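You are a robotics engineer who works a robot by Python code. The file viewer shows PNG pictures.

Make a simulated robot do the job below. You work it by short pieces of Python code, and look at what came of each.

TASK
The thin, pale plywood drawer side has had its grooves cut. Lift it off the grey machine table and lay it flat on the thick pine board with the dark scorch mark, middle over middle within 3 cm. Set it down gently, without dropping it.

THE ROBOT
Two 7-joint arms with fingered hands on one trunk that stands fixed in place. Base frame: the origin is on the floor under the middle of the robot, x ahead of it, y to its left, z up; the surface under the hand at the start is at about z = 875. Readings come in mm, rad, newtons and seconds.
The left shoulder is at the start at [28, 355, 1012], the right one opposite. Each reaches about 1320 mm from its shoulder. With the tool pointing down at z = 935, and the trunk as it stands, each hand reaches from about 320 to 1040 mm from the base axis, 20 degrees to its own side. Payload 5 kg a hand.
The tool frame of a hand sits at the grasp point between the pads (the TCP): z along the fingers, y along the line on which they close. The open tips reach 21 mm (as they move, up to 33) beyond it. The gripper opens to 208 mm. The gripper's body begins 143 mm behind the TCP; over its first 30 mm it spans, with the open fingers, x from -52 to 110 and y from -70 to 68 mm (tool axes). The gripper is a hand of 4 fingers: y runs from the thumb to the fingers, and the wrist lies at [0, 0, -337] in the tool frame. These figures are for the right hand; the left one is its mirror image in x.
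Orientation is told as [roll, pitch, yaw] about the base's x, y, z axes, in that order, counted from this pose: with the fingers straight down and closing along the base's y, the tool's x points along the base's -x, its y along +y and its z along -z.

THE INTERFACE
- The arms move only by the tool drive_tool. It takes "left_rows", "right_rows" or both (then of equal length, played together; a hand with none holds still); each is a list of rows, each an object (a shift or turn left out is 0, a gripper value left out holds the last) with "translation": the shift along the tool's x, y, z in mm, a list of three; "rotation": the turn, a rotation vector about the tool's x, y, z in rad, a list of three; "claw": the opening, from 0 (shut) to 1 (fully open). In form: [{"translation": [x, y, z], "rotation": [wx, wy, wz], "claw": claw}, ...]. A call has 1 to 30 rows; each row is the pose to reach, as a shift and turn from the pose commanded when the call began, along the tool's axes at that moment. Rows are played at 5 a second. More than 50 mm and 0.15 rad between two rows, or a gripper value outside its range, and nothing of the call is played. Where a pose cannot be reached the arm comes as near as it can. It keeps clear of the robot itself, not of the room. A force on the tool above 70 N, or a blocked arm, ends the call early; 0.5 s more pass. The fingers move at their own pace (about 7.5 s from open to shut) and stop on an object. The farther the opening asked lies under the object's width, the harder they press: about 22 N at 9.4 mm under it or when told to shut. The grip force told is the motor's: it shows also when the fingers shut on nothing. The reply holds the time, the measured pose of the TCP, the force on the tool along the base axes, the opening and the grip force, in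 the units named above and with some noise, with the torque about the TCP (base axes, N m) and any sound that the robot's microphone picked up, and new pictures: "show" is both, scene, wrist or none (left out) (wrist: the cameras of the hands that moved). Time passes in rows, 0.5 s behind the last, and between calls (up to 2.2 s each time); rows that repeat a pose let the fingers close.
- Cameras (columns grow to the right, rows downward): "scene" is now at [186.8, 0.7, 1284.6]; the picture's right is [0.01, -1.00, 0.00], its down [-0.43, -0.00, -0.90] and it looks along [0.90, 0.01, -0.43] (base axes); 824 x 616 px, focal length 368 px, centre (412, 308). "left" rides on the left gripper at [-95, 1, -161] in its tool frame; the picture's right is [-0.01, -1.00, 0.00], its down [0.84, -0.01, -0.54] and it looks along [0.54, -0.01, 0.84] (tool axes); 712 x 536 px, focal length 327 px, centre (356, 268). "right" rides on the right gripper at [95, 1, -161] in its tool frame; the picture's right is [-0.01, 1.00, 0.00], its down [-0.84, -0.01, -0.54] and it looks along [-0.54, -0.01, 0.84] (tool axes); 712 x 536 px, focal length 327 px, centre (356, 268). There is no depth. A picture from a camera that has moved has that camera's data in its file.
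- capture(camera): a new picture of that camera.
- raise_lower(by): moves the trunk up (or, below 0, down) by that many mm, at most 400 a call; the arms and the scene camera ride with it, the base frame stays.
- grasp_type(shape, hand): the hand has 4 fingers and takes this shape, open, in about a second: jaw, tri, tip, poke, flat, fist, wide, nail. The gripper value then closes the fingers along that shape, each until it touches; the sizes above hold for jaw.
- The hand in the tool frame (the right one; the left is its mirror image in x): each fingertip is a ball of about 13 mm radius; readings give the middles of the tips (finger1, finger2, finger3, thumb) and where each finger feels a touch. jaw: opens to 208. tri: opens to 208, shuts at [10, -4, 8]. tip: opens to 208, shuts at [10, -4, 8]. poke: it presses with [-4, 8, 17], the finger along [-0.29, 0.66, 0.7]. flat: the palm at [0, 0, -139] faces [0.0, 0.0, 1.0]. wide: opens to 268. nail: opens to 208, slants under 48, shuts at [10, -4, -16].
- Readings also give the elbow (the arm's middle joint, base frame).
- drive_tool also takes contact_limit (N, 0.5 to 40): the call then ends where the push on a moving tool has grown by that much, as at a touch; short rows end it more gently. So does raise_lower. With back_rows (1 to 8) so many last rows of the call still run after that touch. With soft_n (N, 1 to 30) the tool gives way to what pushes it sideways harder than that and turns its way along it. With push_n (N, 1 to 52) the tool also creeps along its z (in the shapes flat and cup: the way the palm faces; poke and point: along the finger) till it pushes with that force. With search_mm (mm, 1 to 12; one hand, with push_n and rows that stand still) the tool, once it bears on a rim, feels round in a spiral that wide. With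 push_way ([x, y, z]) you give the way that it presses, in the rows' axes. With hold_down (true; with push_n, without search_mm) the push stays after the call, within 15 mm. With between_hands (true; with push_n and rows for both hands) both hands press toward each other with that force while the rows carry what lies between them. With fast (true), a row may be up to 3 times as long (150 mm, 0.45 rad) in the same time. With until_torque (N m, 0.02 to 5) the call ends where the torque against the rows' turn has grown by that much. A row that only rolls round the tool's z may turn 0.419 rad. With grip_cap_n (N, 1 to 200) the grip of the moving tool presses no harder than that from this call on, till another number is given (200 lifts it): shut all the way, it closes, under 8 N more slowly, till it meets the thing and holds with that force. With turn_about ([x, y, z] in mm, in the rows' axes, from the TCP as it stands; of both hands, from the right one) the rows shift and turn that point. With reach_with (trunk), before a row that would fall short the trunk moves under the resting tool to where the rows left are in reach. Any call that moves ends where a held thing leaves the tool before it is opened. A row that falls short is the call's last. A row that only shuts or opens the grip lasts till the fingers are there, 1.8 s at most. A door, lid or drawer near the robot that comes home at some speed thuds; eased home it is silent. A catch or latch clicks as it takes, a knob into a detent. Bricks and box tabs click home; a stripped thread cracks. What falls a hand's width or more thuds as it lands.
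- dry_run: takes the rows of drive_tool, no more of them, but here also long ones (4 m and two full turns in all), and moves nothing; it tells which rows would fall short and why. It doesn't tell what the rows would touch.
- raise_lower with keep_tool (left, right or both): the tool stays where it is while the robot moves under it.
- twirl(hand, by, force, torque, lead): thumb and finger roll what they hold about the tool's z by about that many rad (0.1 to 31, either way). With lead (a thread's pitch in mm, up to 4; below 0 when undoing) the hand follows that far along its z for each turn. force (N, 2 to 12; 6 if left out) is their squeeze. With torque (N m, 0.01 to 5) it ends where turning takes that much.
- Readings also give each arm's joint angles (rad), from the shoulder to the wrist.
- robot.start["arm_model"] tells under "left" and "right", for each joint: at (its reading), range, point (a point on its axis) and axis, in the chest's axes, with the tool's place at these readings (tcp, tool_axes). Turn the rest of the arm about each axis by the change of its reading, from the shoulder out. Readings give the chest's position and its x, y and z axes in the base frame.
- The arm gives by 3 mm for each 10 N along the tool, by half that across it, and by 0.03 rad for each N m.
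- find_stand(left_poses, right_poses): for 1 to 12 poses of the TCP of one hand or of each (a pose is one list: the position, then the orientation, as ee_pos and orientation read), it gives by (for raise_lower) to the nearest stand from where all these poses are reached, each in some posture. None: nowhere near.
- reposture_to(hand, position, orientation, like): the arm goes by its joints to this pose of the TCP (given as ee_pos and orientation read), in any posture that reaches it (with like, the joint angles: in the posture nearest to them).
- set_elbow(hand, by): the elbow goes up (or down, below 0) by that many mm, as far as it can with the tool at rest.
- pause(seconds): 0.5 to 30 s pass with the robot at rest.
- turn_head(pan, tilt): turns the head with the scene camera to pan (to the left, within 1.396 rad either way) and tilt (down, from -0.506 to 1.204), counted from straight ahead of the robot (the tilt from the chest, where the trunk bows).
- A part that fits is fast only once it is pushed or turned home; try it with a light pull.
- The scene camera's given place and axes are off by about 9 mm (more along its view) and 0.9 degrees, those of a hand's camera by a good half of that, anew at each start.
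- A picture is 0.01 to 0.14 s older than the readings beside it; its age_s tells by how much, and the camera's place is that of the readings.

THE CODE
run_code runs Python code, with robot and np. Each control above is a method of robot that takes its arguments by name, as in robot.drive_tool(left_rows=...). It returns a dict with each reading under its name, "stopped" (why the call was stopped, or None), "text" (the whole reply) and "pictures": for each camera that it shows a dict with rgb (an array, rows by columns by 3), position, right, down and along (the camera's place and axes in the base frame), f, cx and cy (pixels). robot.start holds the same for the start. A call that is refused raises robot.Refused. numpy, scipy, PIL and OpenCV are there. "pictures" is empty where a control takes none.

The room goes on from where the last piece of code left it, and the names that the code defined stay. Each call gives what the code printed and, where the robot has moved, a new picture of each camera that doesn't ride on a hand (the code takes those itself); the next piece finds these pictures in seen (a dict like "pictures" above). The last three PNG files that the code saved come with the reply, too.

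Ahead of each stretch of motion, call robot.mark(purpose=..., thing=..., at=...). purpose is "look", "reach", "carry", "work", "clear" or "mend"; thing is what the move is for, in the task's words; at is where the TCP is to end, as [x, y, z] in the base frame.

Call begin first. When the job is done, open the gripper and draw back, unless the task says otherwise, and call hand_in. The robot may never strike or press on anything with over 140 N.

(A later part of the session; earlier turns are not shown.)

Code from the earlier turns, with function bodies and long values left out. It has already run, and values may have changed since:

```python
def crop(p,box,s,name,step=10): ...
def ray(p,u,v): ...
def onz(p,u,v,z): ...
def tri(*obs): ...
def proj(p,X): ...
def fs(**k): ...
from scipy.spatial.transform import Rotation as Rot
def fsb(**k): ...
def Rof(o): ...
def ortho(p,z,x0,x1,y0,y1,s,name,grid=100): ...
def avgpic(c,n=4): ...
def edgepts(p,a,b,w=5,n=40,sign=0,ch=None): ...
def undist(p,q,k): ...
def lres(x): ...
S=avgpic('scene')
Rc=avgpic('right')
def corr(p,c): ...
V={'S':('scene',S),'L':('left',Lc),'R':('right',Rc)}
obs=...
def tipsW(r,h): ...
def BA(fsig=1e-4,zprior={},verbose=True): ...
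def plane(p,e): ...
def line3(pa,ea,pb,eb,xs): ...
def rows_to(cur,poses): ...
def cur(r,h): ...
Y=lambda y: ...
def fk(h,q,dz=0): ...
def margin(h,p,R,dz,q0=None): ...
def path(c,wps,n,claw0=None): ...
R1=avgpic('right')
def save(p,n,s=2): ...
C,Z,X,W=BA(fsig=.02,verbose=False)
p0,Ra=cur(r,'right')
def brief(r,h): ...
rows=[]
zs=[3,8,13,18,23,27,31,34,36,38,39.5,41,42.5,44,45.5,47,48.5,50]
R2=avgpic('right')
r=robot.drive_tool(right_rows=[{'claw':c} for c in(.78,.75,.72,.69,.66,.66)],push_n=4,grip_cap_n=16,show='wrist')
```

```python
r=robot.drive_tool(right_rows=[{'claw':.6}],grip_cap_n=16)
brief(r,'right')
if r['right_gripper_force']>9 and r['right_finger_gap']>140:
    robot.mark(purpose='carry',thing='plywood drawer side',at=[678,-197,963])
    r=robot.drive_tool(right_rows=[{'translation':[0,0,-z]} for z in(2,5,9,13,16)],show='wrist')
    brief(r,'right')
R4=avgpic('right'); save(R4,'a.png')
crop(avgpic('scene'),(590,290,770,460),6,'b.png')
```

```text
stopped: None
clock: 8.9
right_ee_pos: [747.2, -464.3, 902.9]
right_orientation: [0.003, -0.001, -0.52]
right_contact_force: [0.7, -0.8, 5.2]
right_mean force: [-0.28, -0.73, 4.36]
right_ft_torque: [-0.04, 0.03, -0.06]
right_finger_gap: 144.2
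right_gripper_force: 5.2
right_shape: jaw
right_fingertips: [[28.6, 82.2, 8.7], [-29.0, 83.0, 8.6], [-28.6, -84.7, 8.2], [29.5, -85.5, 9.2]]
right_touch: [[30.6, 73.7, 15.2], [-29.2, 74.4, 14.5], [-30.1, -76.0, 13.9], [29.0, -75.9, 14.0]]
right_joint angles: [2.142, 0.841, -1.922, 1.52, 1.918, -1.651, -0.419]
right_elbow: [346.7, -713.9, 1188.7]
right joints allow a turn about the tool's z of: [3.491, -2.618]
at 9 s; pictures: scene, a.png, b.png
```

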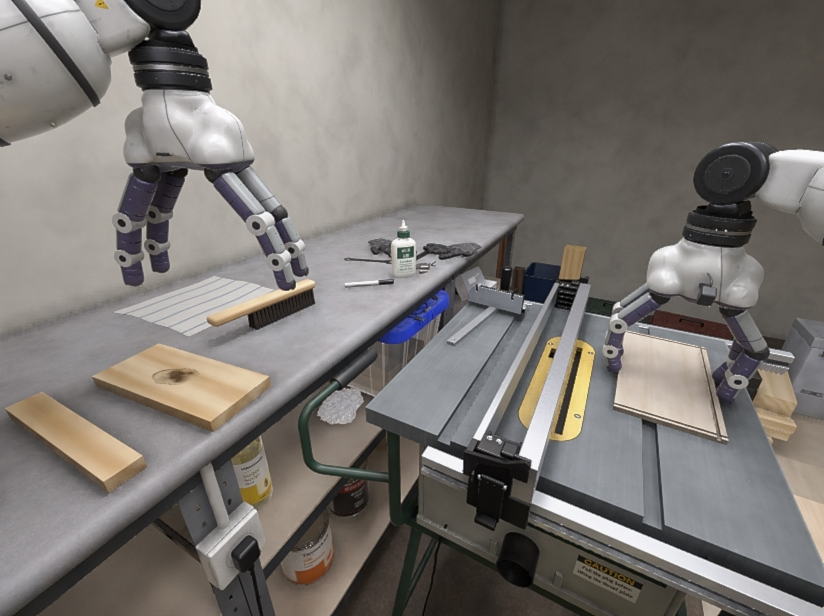

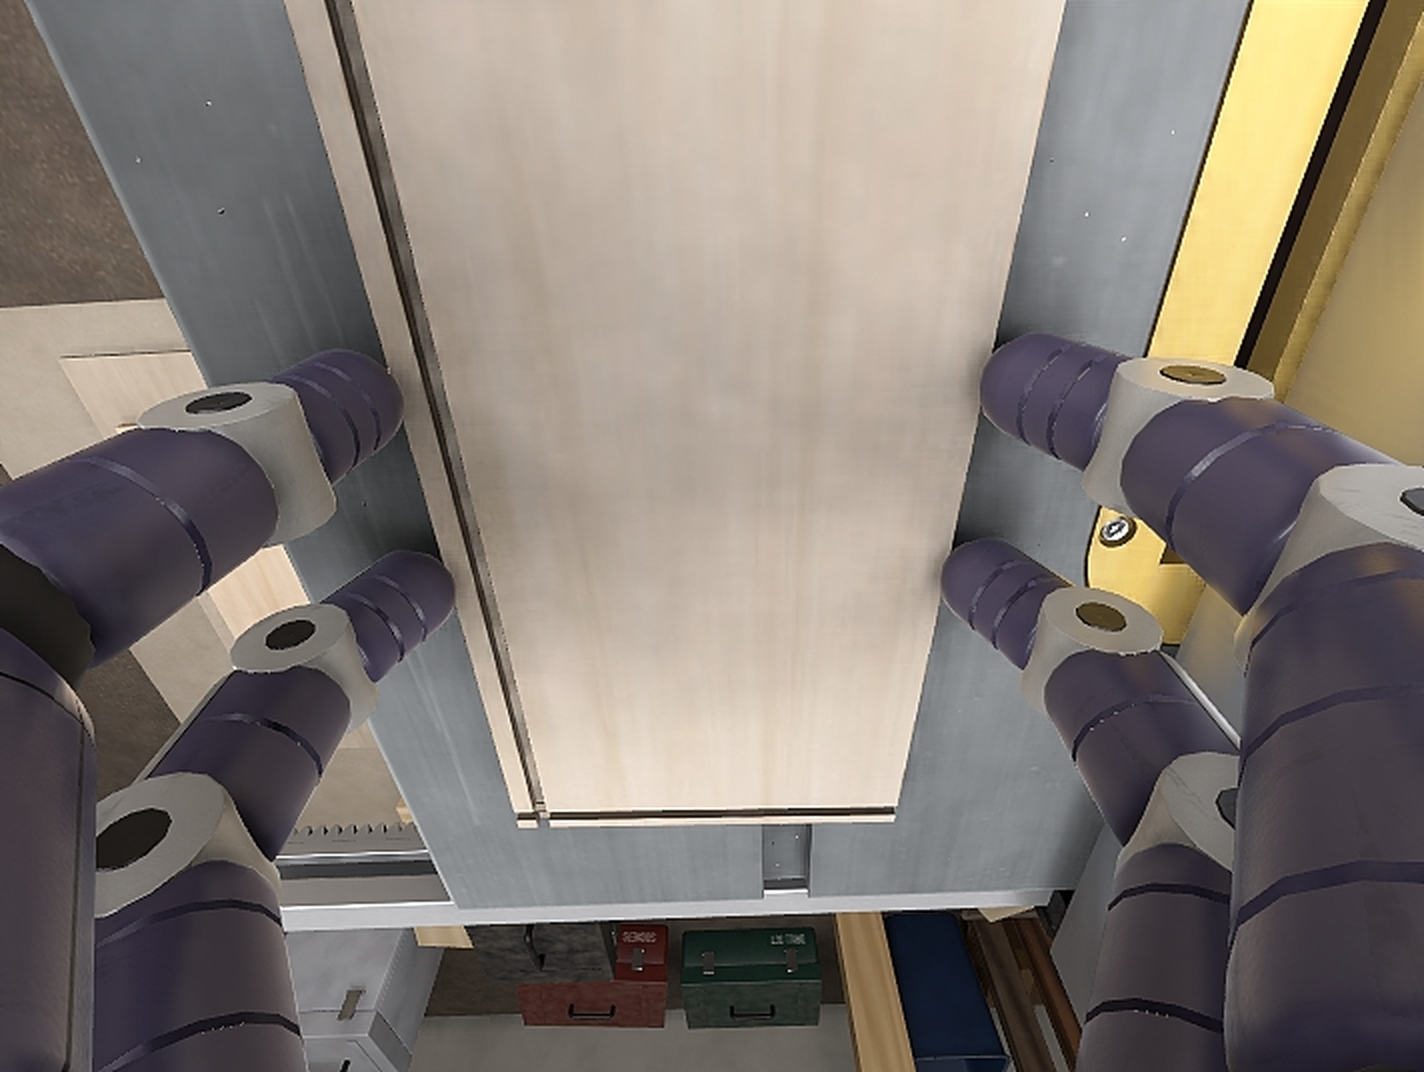

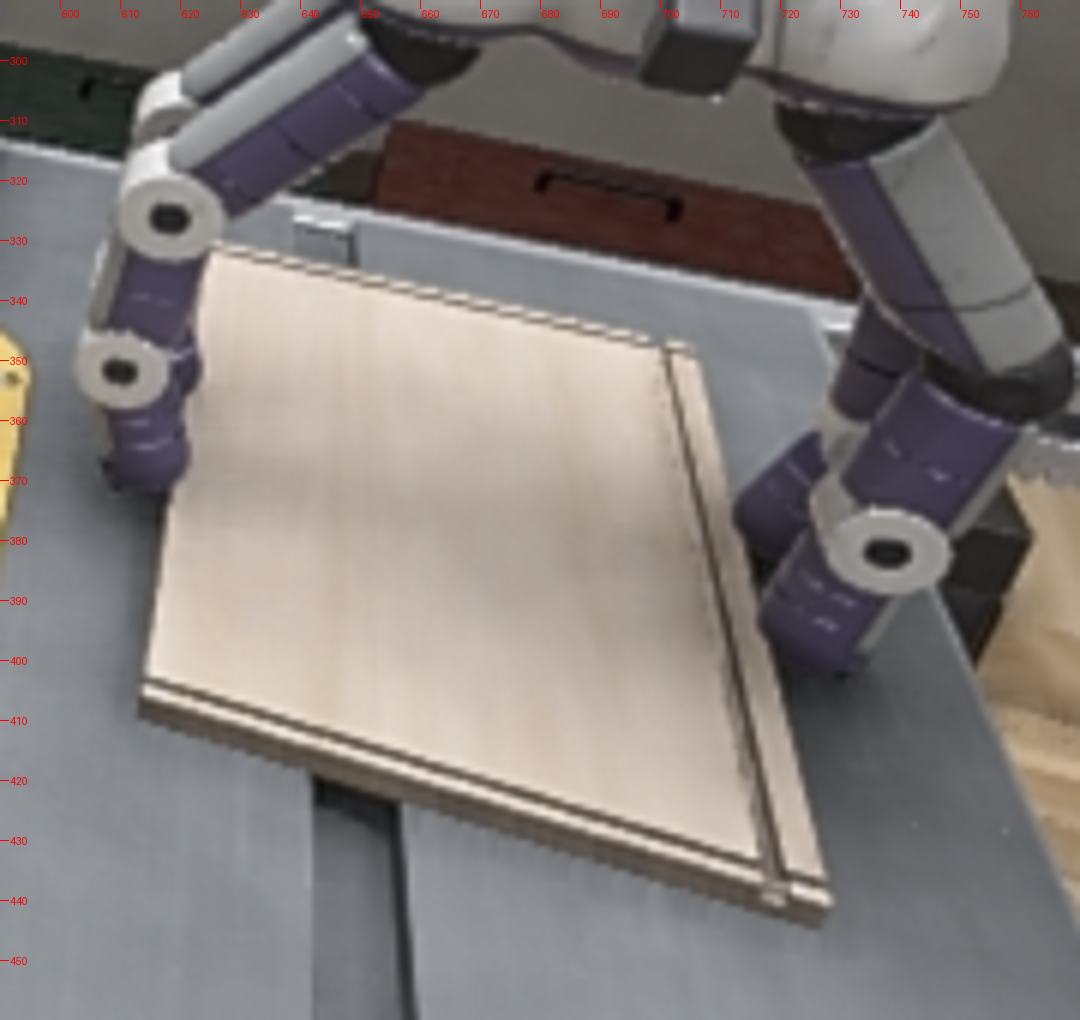

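```python
robot.mark(purpose='carry',thing='plywood drawer side',at=[678,-197,963])
r=robot.drive_tool(right_rows=[{'translation':[0,0,-z]} for z in(1.5,3.5,6,9,11.5,13)],show='wrist')
brief(r,'right')
R4=avgpic('right'); save(R4,'a.png')
crop(avgpic('scene'),(590,290,770,460),6,'b.png')
```

```text
stopped: stopped in row 6 (right hand): the held thing left the tool; the commanded pose is now the measured one
clock: 10.4
right_ee_pos: [746.9, -464.3, 914.8]
right_orientation: [0.003, -0.001, -0.52]
right_contact_force: [0.1, 0.0, 0.6]
right_ft_torque: [0.0, 0.0, 0.03]
right_finger_gap: 123.3
right_gripper_force: 0.2
right_shape: jaw
right_fingertips: [[29.0, 73.2, 7.4], [-28.4, 73.5, 9.2], [-28.4, -74.1, 8.6], [28.1, -75.5, 8.6]]
right_joint angles: [2.147, 0.84, -1.911, 1.51, 1.922, -1.669, -0.424]
right_elbow: [345.3, -711.7, 1192.7]
right joints allow a turn about the tool's z of: [3.491, -2.618]
stopped in row 6 (right hand): the held thing left the tool; the commanded pose is now the measured one
at 10 s; pictures: scene, a.png, b.png
```

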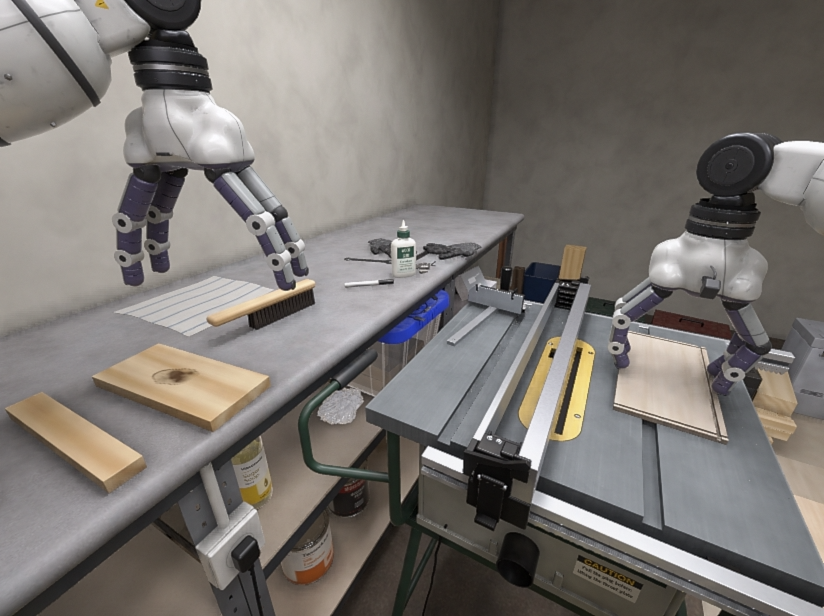

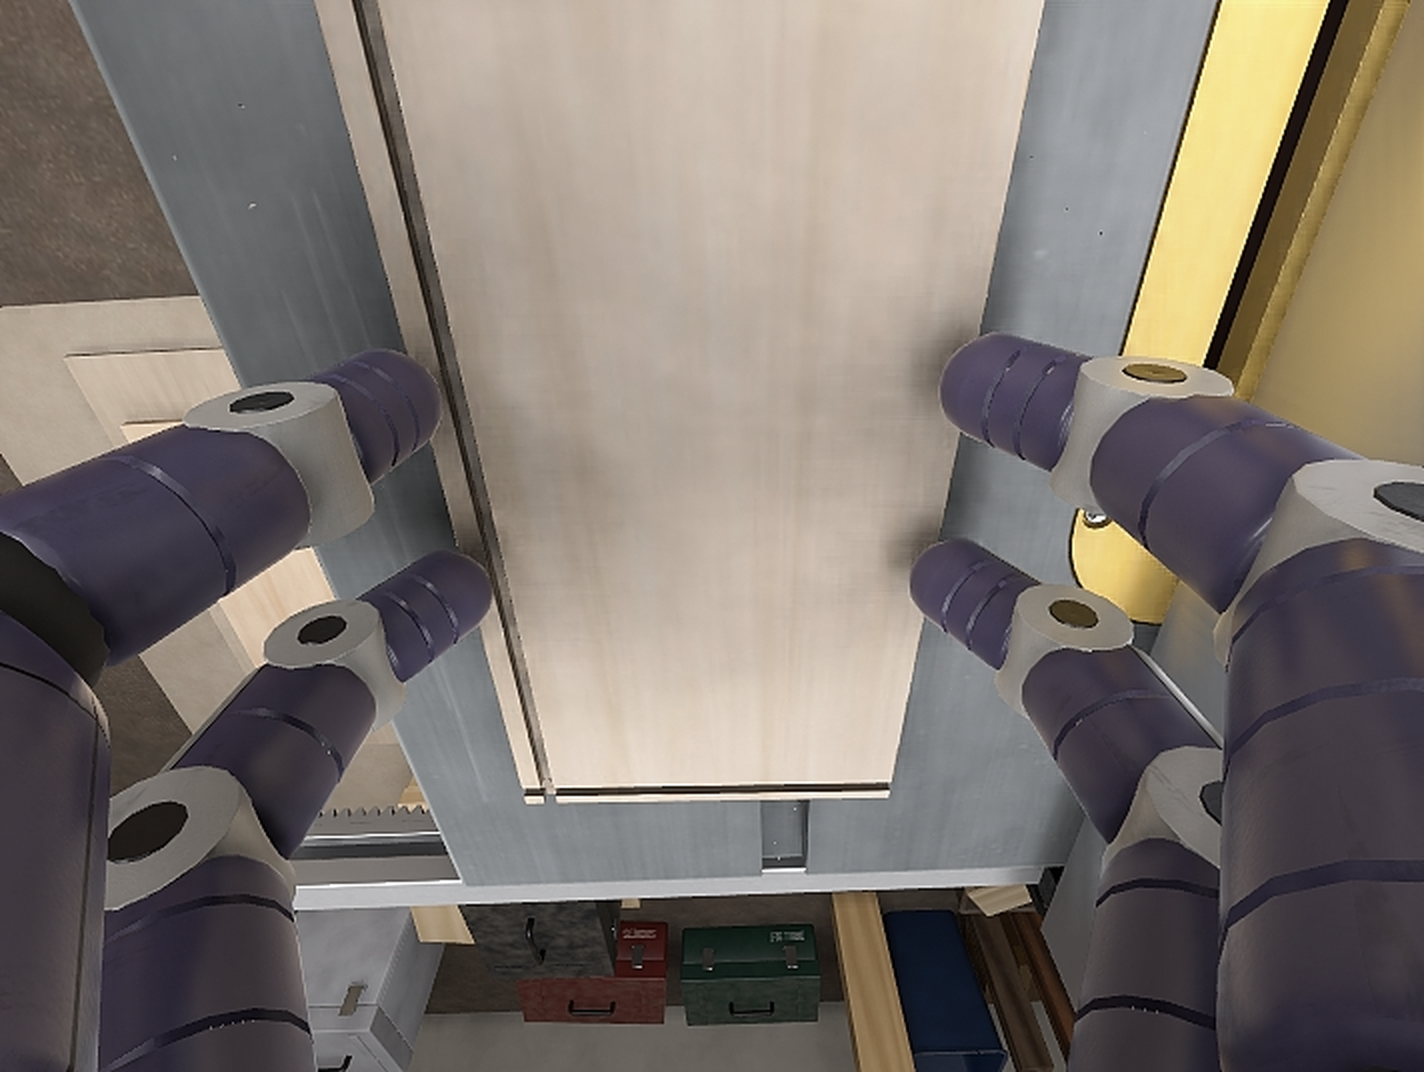

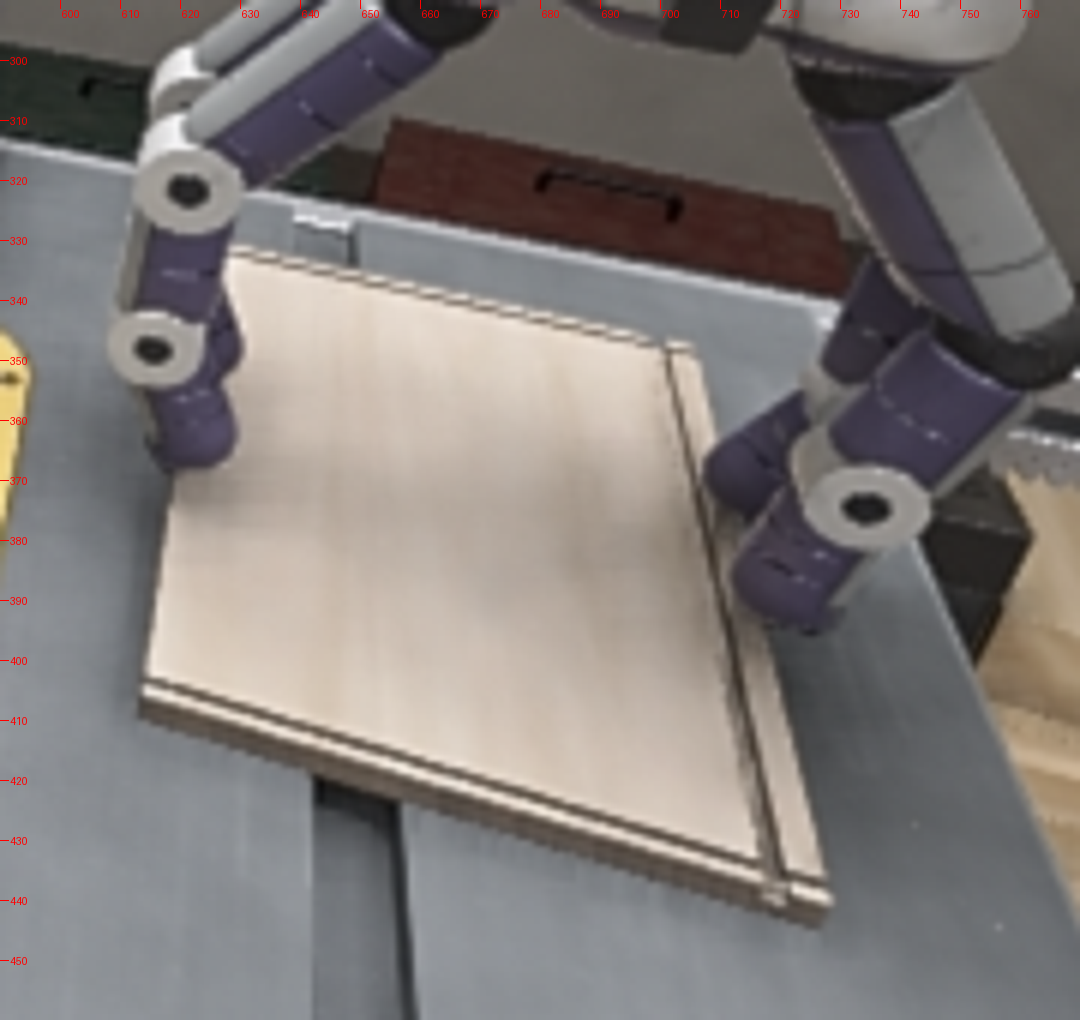

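```python
V['R2']=('right',R2)
obs['plyFR'][1]['R2']=(258.9,414.8); obs['plyFL'][1]['R2']=(447.3,411.6); obs['scrF'][1]['R2']=(560.2,266.2); obs['tabFR'][1]['R2']=(227,455.2)
C,Z,X,W=BA(fsig=.005,zprior={'zt':(880.3,.6)},verbose=False)
for n in('plyNL','plyNR','plyFR','plyFL','scrF','tabFR','tabNR','slotL','slotR','pineFL','pineFR','pineNR','pineNL','fenceN','fenceF','fscrew'): print(n,X[n].round(1),{k:(proj(W[k],X[n])-uv).round(1) for k,uv in obs[n][1].items()})
p0,Ra=cur(r,'right')
T=lambda x:Ra.T@(x-p0)
for n in('plyNL','plyNR','plyFR','plyFL','tabFR','tabNR','slotL','slotR'): print(n,T(X[n]))
crop(R2,(360,400,430,460),14,'a.png',5)
crop(Rc,(295,235,335,275),20,'b.png',5)
crop(S,(630,410,675,440),20,'c.png',5)
```

```text
cost 23.805689680891764
{'scene': array([ -3.271,  -0.391, -12.081,   0.004,   0.   ,  -0.004,  -0.002]), 'left': array([ 1.06 , -4.025,  3.036,  0.008,  0.011,  0.001,  0.002]), 'right': array([ 5.245,  0.024, 15.493,  0.012, -0.003,  0.011,  0.001])}
{'zb': np.float64(918.6), 'zf': np.float64(939.4), 'zp': np.float64(888.4), 'zq': np.float64(937.6), 'zs': np.float64(937.9), 'zt': np.float64(880.5)}
plyNL [ 654.  -324.   888.4] {'S': array([0.2, 0. ]), 'R': array([0.2, 0.2])}
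plyNR [ 578.8 -453.9  888.5] {'S': array([-0.1, -0. ]), 'R': array([-0.1, -0.1])}
plyFR [ 838.3 -604.1  888.4] {'S': array([-0.3,  0.5]), 'R': array([ 0.2, -0.2]), 'R1': array([0.2, 0.2]), 'R2': array([-0.3,  0.1])}
plyFL [ 913.6 -474.3  888.4] {'R': array([-0.1, -0.3]), 'R1': array([0.1, 0. ]), 'S': array([ 0. , -0.2]), 'R2': array([-0., -0.])}
scrF [ 827.9 -363.1  880.6] {'S': array([0., 0.]), 'R': array([ 0.2, -0. ]), 'R1': array([0.1, 0.4]), 'R2': array([-0.2, -0.4])}
tabFR [ 878.2 -678.5  880.5] {'S': array([ 0.3, -0.2]), 'R': array([-0.6,  0.8]), 'R1': array([ 0.3, -0.3]), 'R2': array([-0. , -0.3])}
tabNR [ 388.7 -416.6  880.5] {'R': array([ 0., -0.])}
slotL [ 466.5 -270.8  880.4] {'S': array([ 0.4, -0.2]), 'R': array([0.4, 0. ])}
slotR [ 456.5 -289.6  880.4] {'S': array([ 0.2, -0.2]), 'R': array([ 0.2, -0.1])}
pineFL [758.6 476.3 937.6] {'S': array([0.4, 0.2]), 'L': array([-0.1,  0. ])}
pineFR [660.1 236.  937.6] {'S': array([ 0.1, -0. ]), 'L': array([-0.3,  0. ])}
pineNR [556.6 278.6 937.5] {'S': array([-0.4, -0.1]), 'L': array([ 0.7, -0.1])}
pineNL [655.1 518.7 937.5] {'S': array([-0.3, -0.2]), 'L': array([ 0.1, -0.2])}
fenceN [ 480.  -139.9  939.4] {'S': array([-0.1, -0.1]), 'R': array([-0.1, -0.1])}
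fenceF [1073.4 -429.2  939.4] {'S': array([ 0.1, -0.1]), 'R': array([ 0., -0.])}
fscrew [ 525.5 -104.7  938.2] {'S': array([0. , 0.1]), 'R': array([0. , 0.1])}
plyNL [150.349  75.568  26.503]
plyNR [151.058 -74.539  25.967]
plyFR [-148.784  -76.02    26.277]
plyFL [-149.562   74.073   26.733]
tabFR [-220.353 -120.796   34.109]
tabNR [ 334.579 -136.717   33.56 ]
slotL [339.548  28.47   34.176]
slotR [338.849   7.261  34.076]
at 10 s; pictures: a.png, b.png, c.png
```

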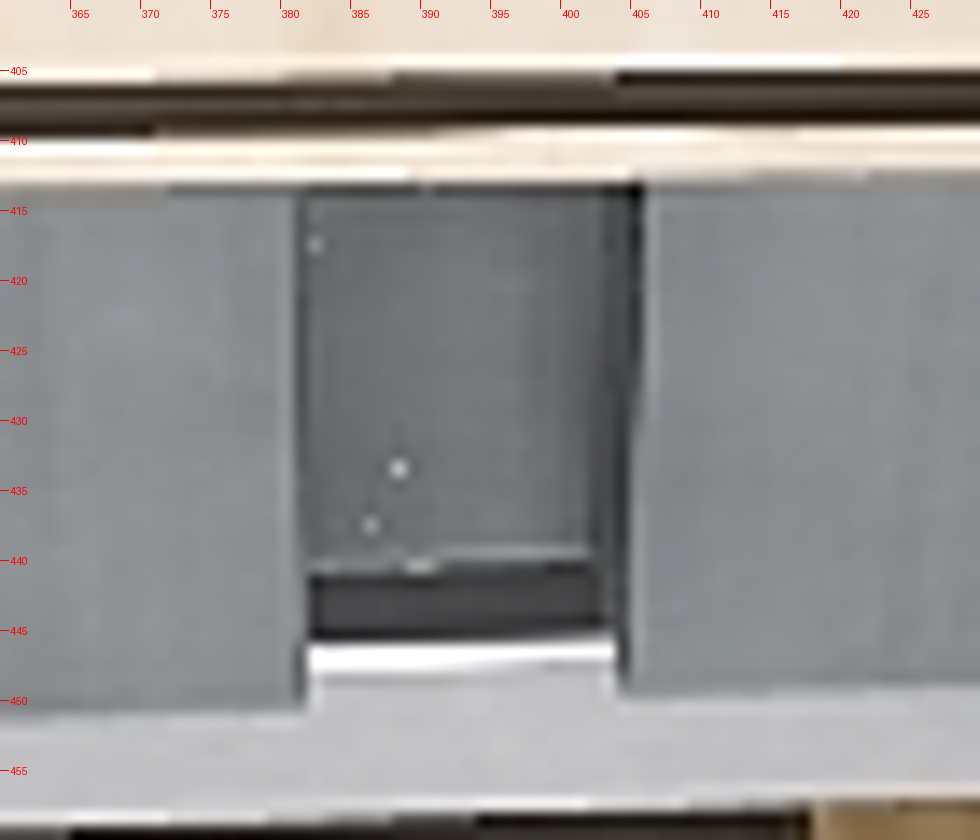

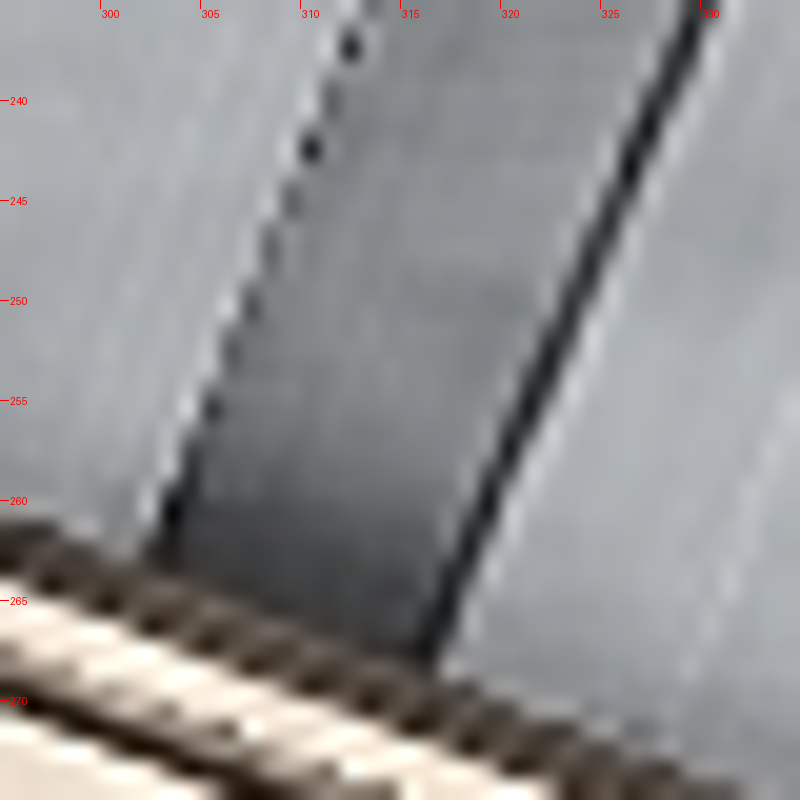

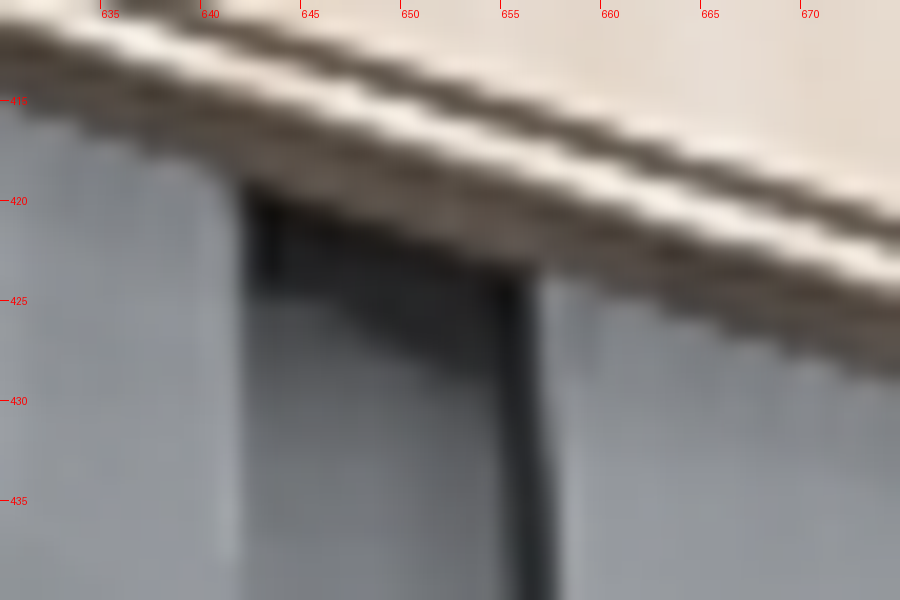

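```python
a=T(onz(W['R2'],381,450.5,Z['zt']));b=T(onz(W['R2'],404.8,449.7,Z['zt']))
far=(a+b)/2; near=(T(X['slotL'])+T(X['slotR']))/2
k,y0=np.polyfit([far[0],near[0]],[far[1],near[1]],1); print(a,b,k,y0)
slotP=p0+Ra@np.array([0,y0,0]); Rslot=Ra@Rot.from_rotvec([0,0,k]).as_matrix()
goal=slotP-Rslot[:,1]*91.3; print(goal)
assert abs(y0-27.6)<2
robot.mark(purpose='mend',thing='plywood drawer side',at=[float(goal[0]),float(goal[1]),897])
rows=[{'translation':[0,0,z],'claw':c} for z,c in((0,.64),(.5,.67),(1,.70),(2,.73),(3.5,.76),(5.5,.76),(8,.76),(10.5,.76),(12,.76))]
r=robot.drive_tool(right_rows=rows,contact_limit=5)
brief(r,'right')
if r['right_ee_pos'][2]<904.5:
    c=cur(r,'right'); g=goal.copy(); g[2]=c[0][2]
    rows=path(c,[(g,Rslot)],12); rows+=rows[-1:]*3
    r=robot.drive_tool(right_rows=rows,push_n=4,show='wrist')
    brief(r,'right')
R5=avgpic('right'); save(R5,'a.png')
crop(avgpic('scene'),(620,290,820,460),6,'b.png')
```

```text
[-218.177   23.005   34.592] [-217.62    45.01    34.658] -0.028974470022490317 27.693970937202053
[ 717.61  -520.779  914.612]
stopped: None
clock: 13.5
right_ee_pos: [746.4, -464.7, 902.2]
right_orientation: [0.001, -0.001, -0.52]
right_contact_force: [-0.5, -0.6, -0.4]
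right_ft_torque: [-0.03, -0.02, -0.02]
right_finger_gap: 154.9
right_gripper_force: 0.1
right_shape: jaw
right_fingertips: [[29.1, 92.1, 7.9], [-29.1, 90.8, 9.1], [-29.1, -91.0, 9.0], [29.3, -91.8, 8.5]]
right_joint angles: [2.133, 0.845, -1.911, 1.522, 1.913, -1.656, -0.419]
right_elbow: [347.9, -713.0, 1183.7]
right joints allow a turn about the tool's z of: [3.491, -2.618]
stopped: None
clock: 16.9
right_ee_pos: [718.0, -520.5, 896.2]
right_orientation: [0.006, 0.001, -0.491]
right_contact_force: [-0.1, -0.3, 2.3]
right_mean force: [0.09, 0.14, 0.63]
right_ft_torque: [0.15, -0.1, -0.04]
right_finger_gap: 158.2
right_gripper_force: 0.0
right_shape: jaw
right_fingertips: [[29.8, 91.0, 9.0], [-28.8, 92.0, 8.3], [-29.4, -92.6, 7.6], [29.3, -91.8, 8.5]]
right_touch: [[30.0, 88.4, 11.7], [-29.9, 100.4, 17.4], -, -]
right_joint angles: [2.138, 0.958, -1.895, 1.58, 1.876, -1.686, -0.489]
right_elbow: [311.2, -753.8, 1165.0]
right joints allow a turn about the tool's z of: [3.665, -2.443]
at 17 s; pictures: scene, a.png, b.png
```

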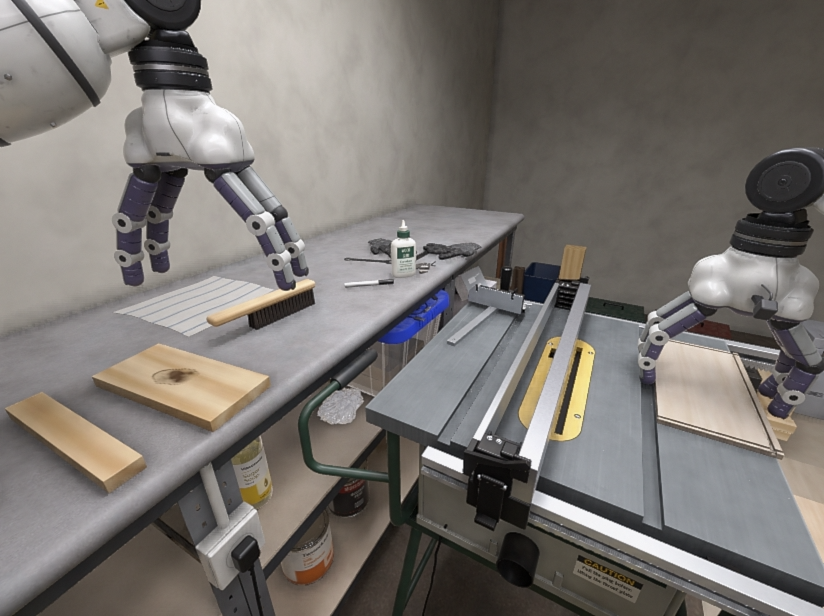

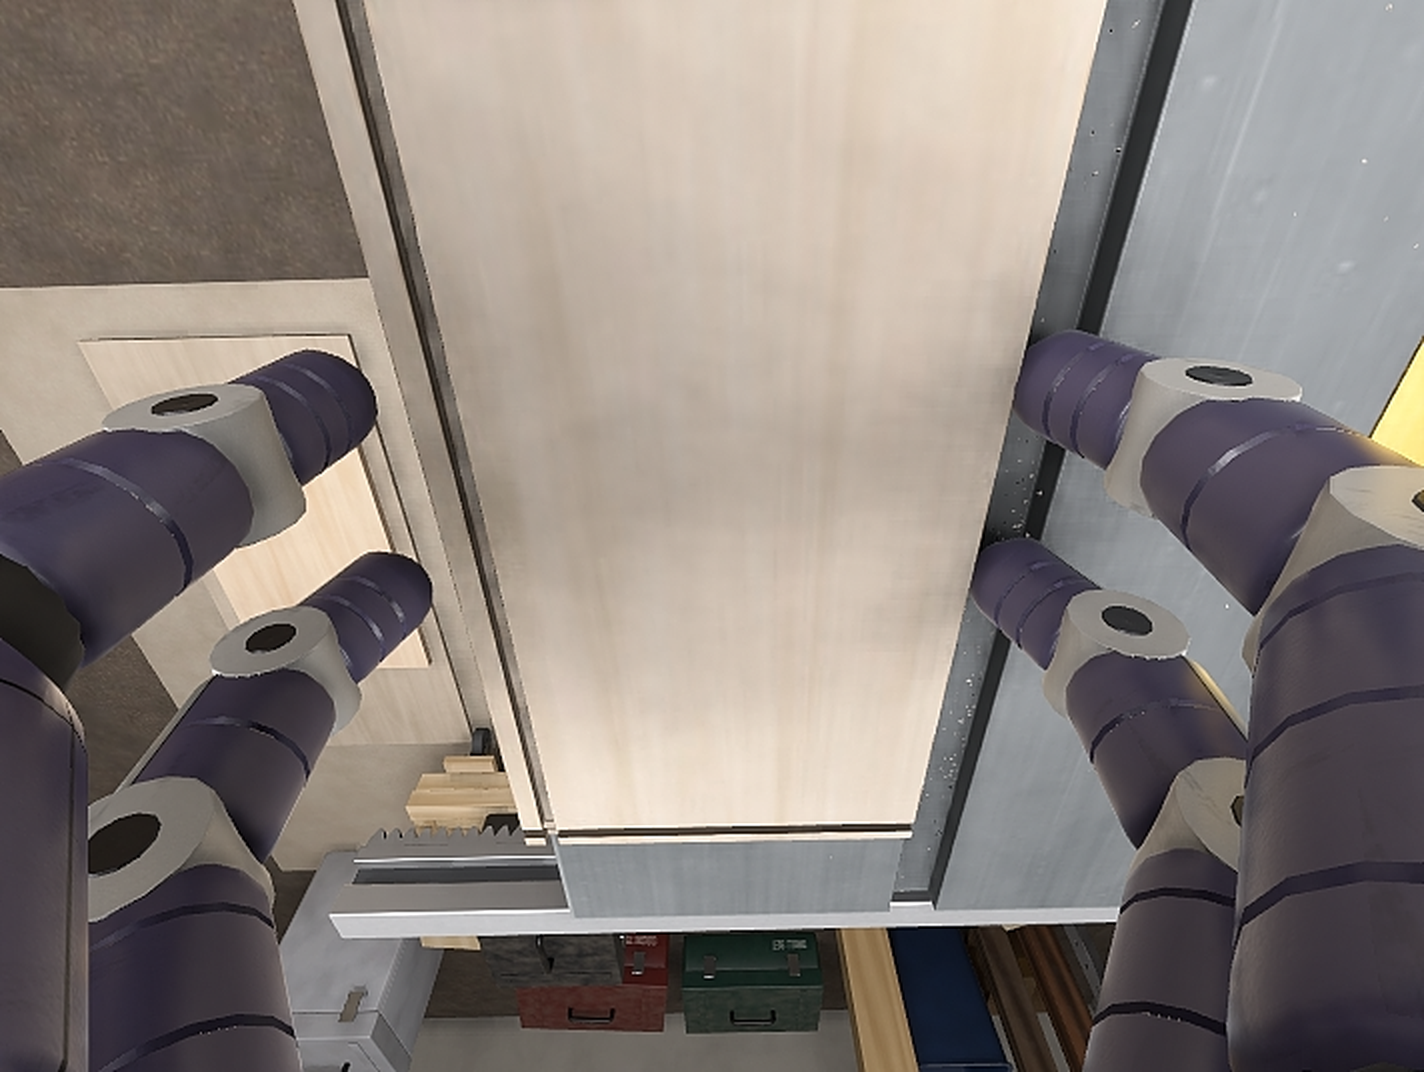

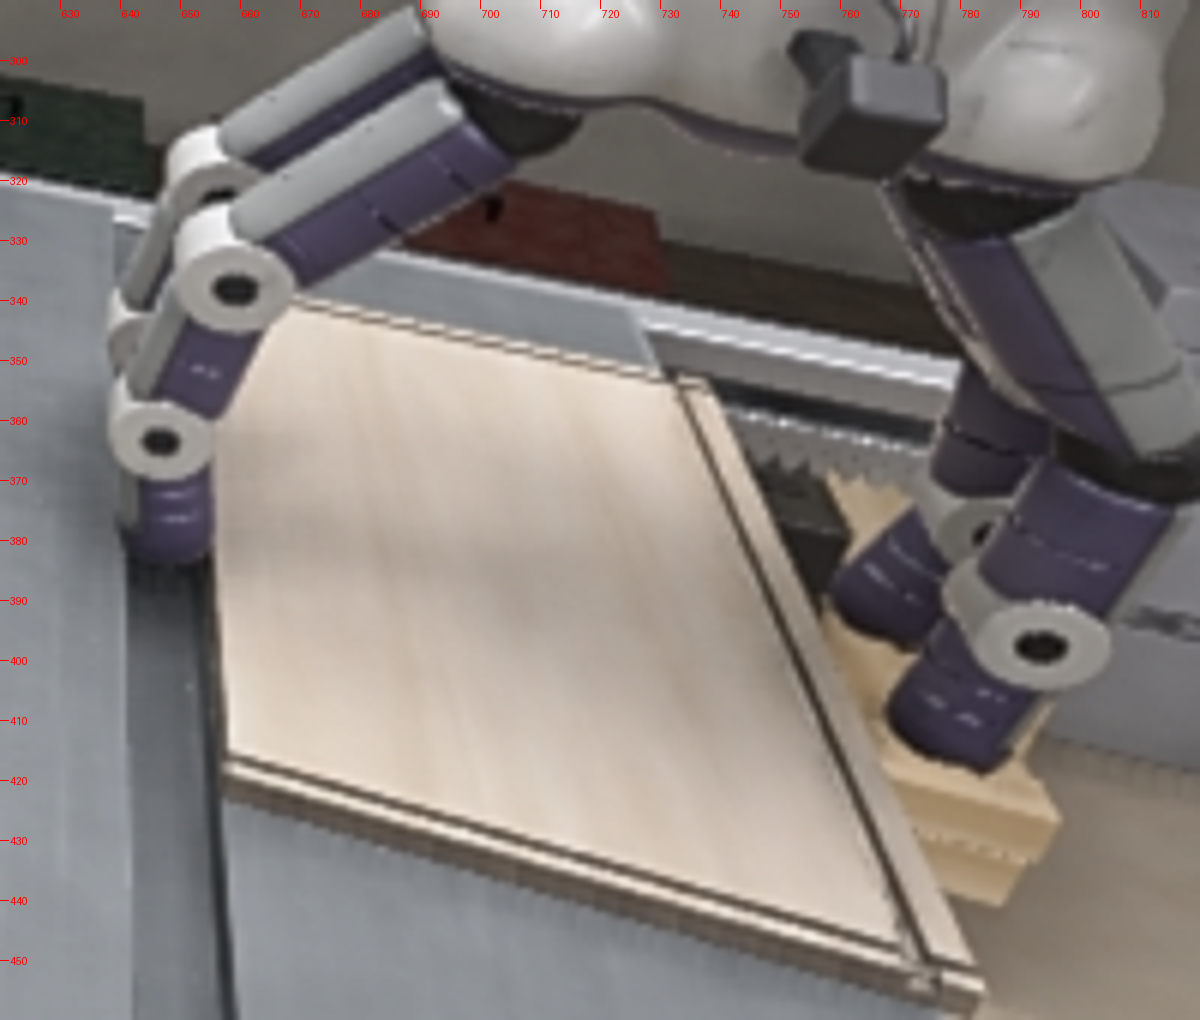

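```python
robot.mark(purpose='reach',thing='plywood drawer side',at=[719,-518,896])
r=robot.drive_tool(right_rows=[{'translation':[0,y,z],'claw':c} for y,z,c in((1.8,.3,.735),(3.2,.5,.71),(3.2,.5,.66))],grip_cap_n=22)
brief(r,'right')
R6=avgpic('right'); r6=r
if r['right_gripper_force']>9 and r['right_finger_gap']>140:
    robot.mark(purpose='carry',thing='plywood drawer side',at=[678,-197,956])
    r=robot.drive_tool(right_rows=[{'translation':[0,0,-z]} for z in(2,5,10,15,20)],show='wrist')
    brief(r,'right')
R7=avgpic('right'); save(R7,'a.png')
crop(avgpic('scene'),(620,290,820,460),6,'b.png')
```

```text
stopped: None
clock: 18.1
right_ee_pos: [719.6, -517.3, 894.4]
right_orientation: [0.006, 0.002, -0.489]
right_contact_force: [1.4, 0.8, 0.1]
right_ft_torque: [0.05, 0.02, -0.03]
right_finger_gap: 145.4
right_gripper_force: 20.4
right_shape: jaw
right_fingertips: [[28.7, 85.0, 9.9], [-28.9, 84.6, 9.3], [-28.5, -84.7, 8.5], [28.7, -83.9, 9.3]]
right_touch: [[30.4, 74.7, 9.3], [-28.7, 74.9, 9.4], [-29.8, -74.9, 8.9], [29.8, -75.3, 9.3]]
right_joint angles: [2.135, 0.953, -1.894, 1.576, 1.878, -1.684, -0.487]
right_elbow: [314.5, -747.5, 1163.7]
right joints allow a turn about the tool's z of: [3.665, -2.443]
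stopped: None
clock: 19.5
right_ee_pos: [718.3, -517.8, 915.7]
right_orientation: [0.004, 0.002, -0.489]
right_contact_force: [-0.8, 0.1, -1.8]
right_ft_torque: [0.0, -0.04, 0.0]
right_finger_gap: 145.9
right_gripper_force: 20.8
right_shape: jaw
right_fingertips: [[28.7, 85.0, 9.9], [-29.0, 83.8, 9.4], [-28.5, -84.7, 8.5], [29.5, -85.3, 9.6]]
right_touch: [[29.9, 74.5, 9.0], [-28.9, 75.3, 9.1], [-30.5, -75.5, 9.2], [29.5, -75.3, 9.0]]
right_joint angles: [2.147, 0.946, -1.878, 1.56, 1.885, -1.716, -0.49]
right_elbow: [311.3, -747.9, 1171.4]
right joints allow a turn about the tool's z of: [3.665, -2.443]
at 20 s; pictures: scene, a.png, b.png
```

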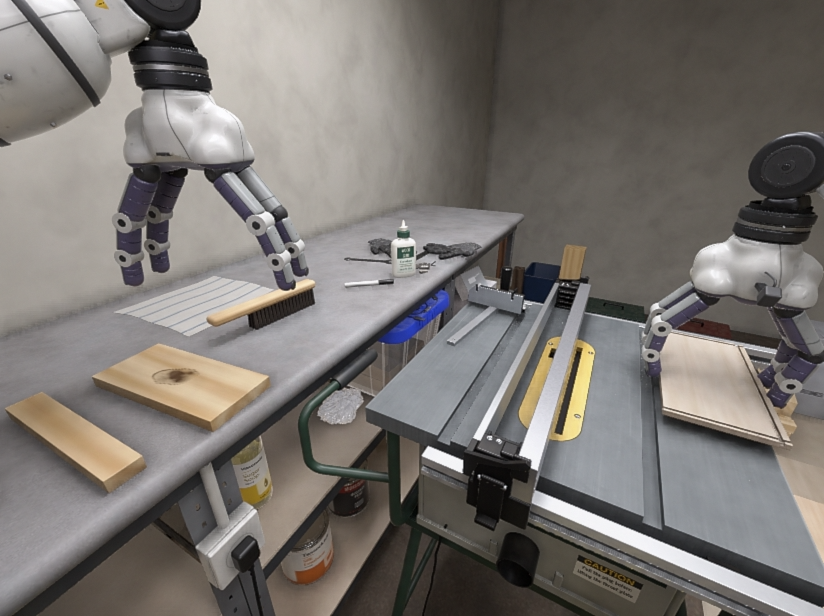

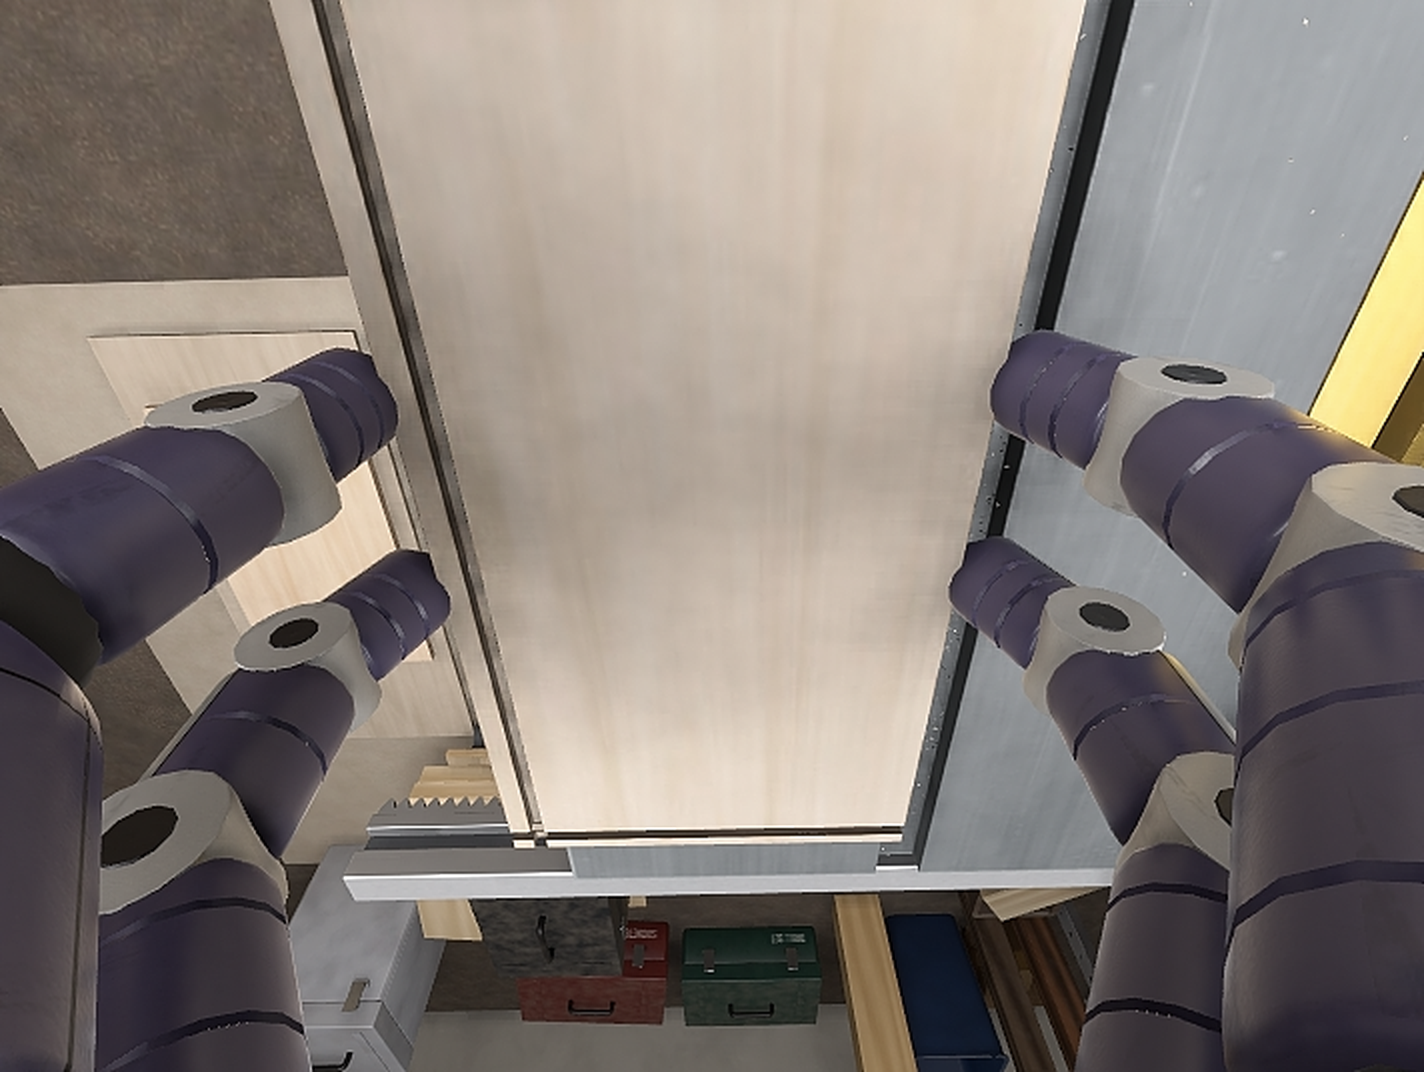

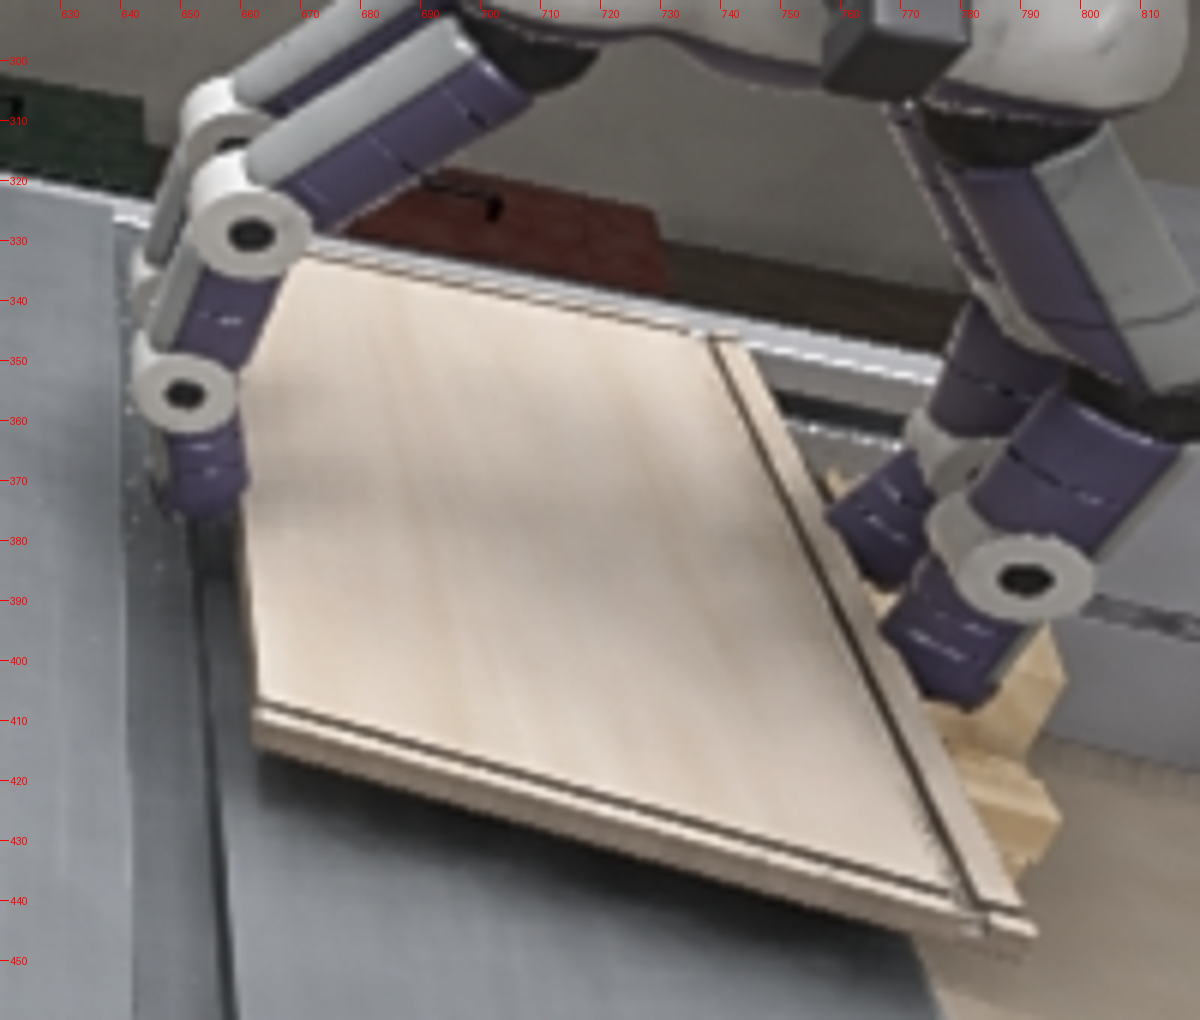

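```python
WS,WL,WR=W['S'],W['L'],W['R']
xs=[600,800]
e1=line3(WS,edgepts(S,(539.5,463),(570,358),w=2,sign=-1),WR,edgepts(Rc,(478,205),(352,393),w=3),xs)
e2=line3(WS,edgepts(S,(475,434),(516,357),w=2),WR,edgepts(Rc,(538,237),(420,385),w=2),xs)
mid=(e1+e2)/2; fy=np.arctan2(mid[1,1]-mid[0,1],200); Fp=mid[0]+(mid[1]-mid[0])*(680-600)/200
print(e1,e2,Fp,fy)
c=cur(r,'right'); A=c[0]; B=np.array([Fp[0],Fp[1],0])
def mix(f,z): q=A+(B-A)*f; q[2]=z; return q
robot.mark(purpose='carry',thing='plywood drawer side',at=[float(Fp[0]),float(Fp[1]),954])
r=robot.drive_tool(right_rows=path(c,[(mix(.12,965),Y(fy)),(mix(.45,997),Y(fy)),(mix(.88,990),Y(fy)),(mix(1,966),Y(fy))],17),show='wrist')
brief(r,'right')
R8=avgpic('right'); save(R8,'a.png')
crop(avgpic('scene'),(420,260,660,480),5,'b.png')
```

```text
[[ 600.    -203.798  938.903]
 [ 800.    -310.562  937.943]] [[ 600.    -109.833  937.67 ]
 [ 800.    -217.332  938.235]] [ 680.    -199.668  938.207] -0.4917653121431909
stopped: None
clock: 23.2
right_ee_pos: [680.8, -200.6, 966.0]
right_orientation: [0.0, -0.003, -0.495]
right_contact_force: [0.6, -0.1, -3.5]
right_ft_torque: [-0.04, -0.04, 0.0]
right_finger_gap: 145.9
right_gripper_force: 20.1
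right_shape: jaw
right_fingertips: [[28.7, 85.0, 9.9], [-29.0, 83.8, 9.4], [-28.5, -84.7, 8.5], [29.5, -85.3, 9.6]]
right_touch: [[29.6, 74.8, 8.8], [-28.6, 75.0, 9.2], [-30.1, -74.8, 9.5], [28.7, -75.1, 9.3]]
right_joint angles: [2.171, 0.541, -1.785, 1.614, 2.056, -1.642, -0.038]
right_elbow: [415.0, -587.4, 1251.5]
right joints allow a turn about the tool's z of: [3.316, -2.967]
at 23 s; pictures: scene, a.png, b.png
```

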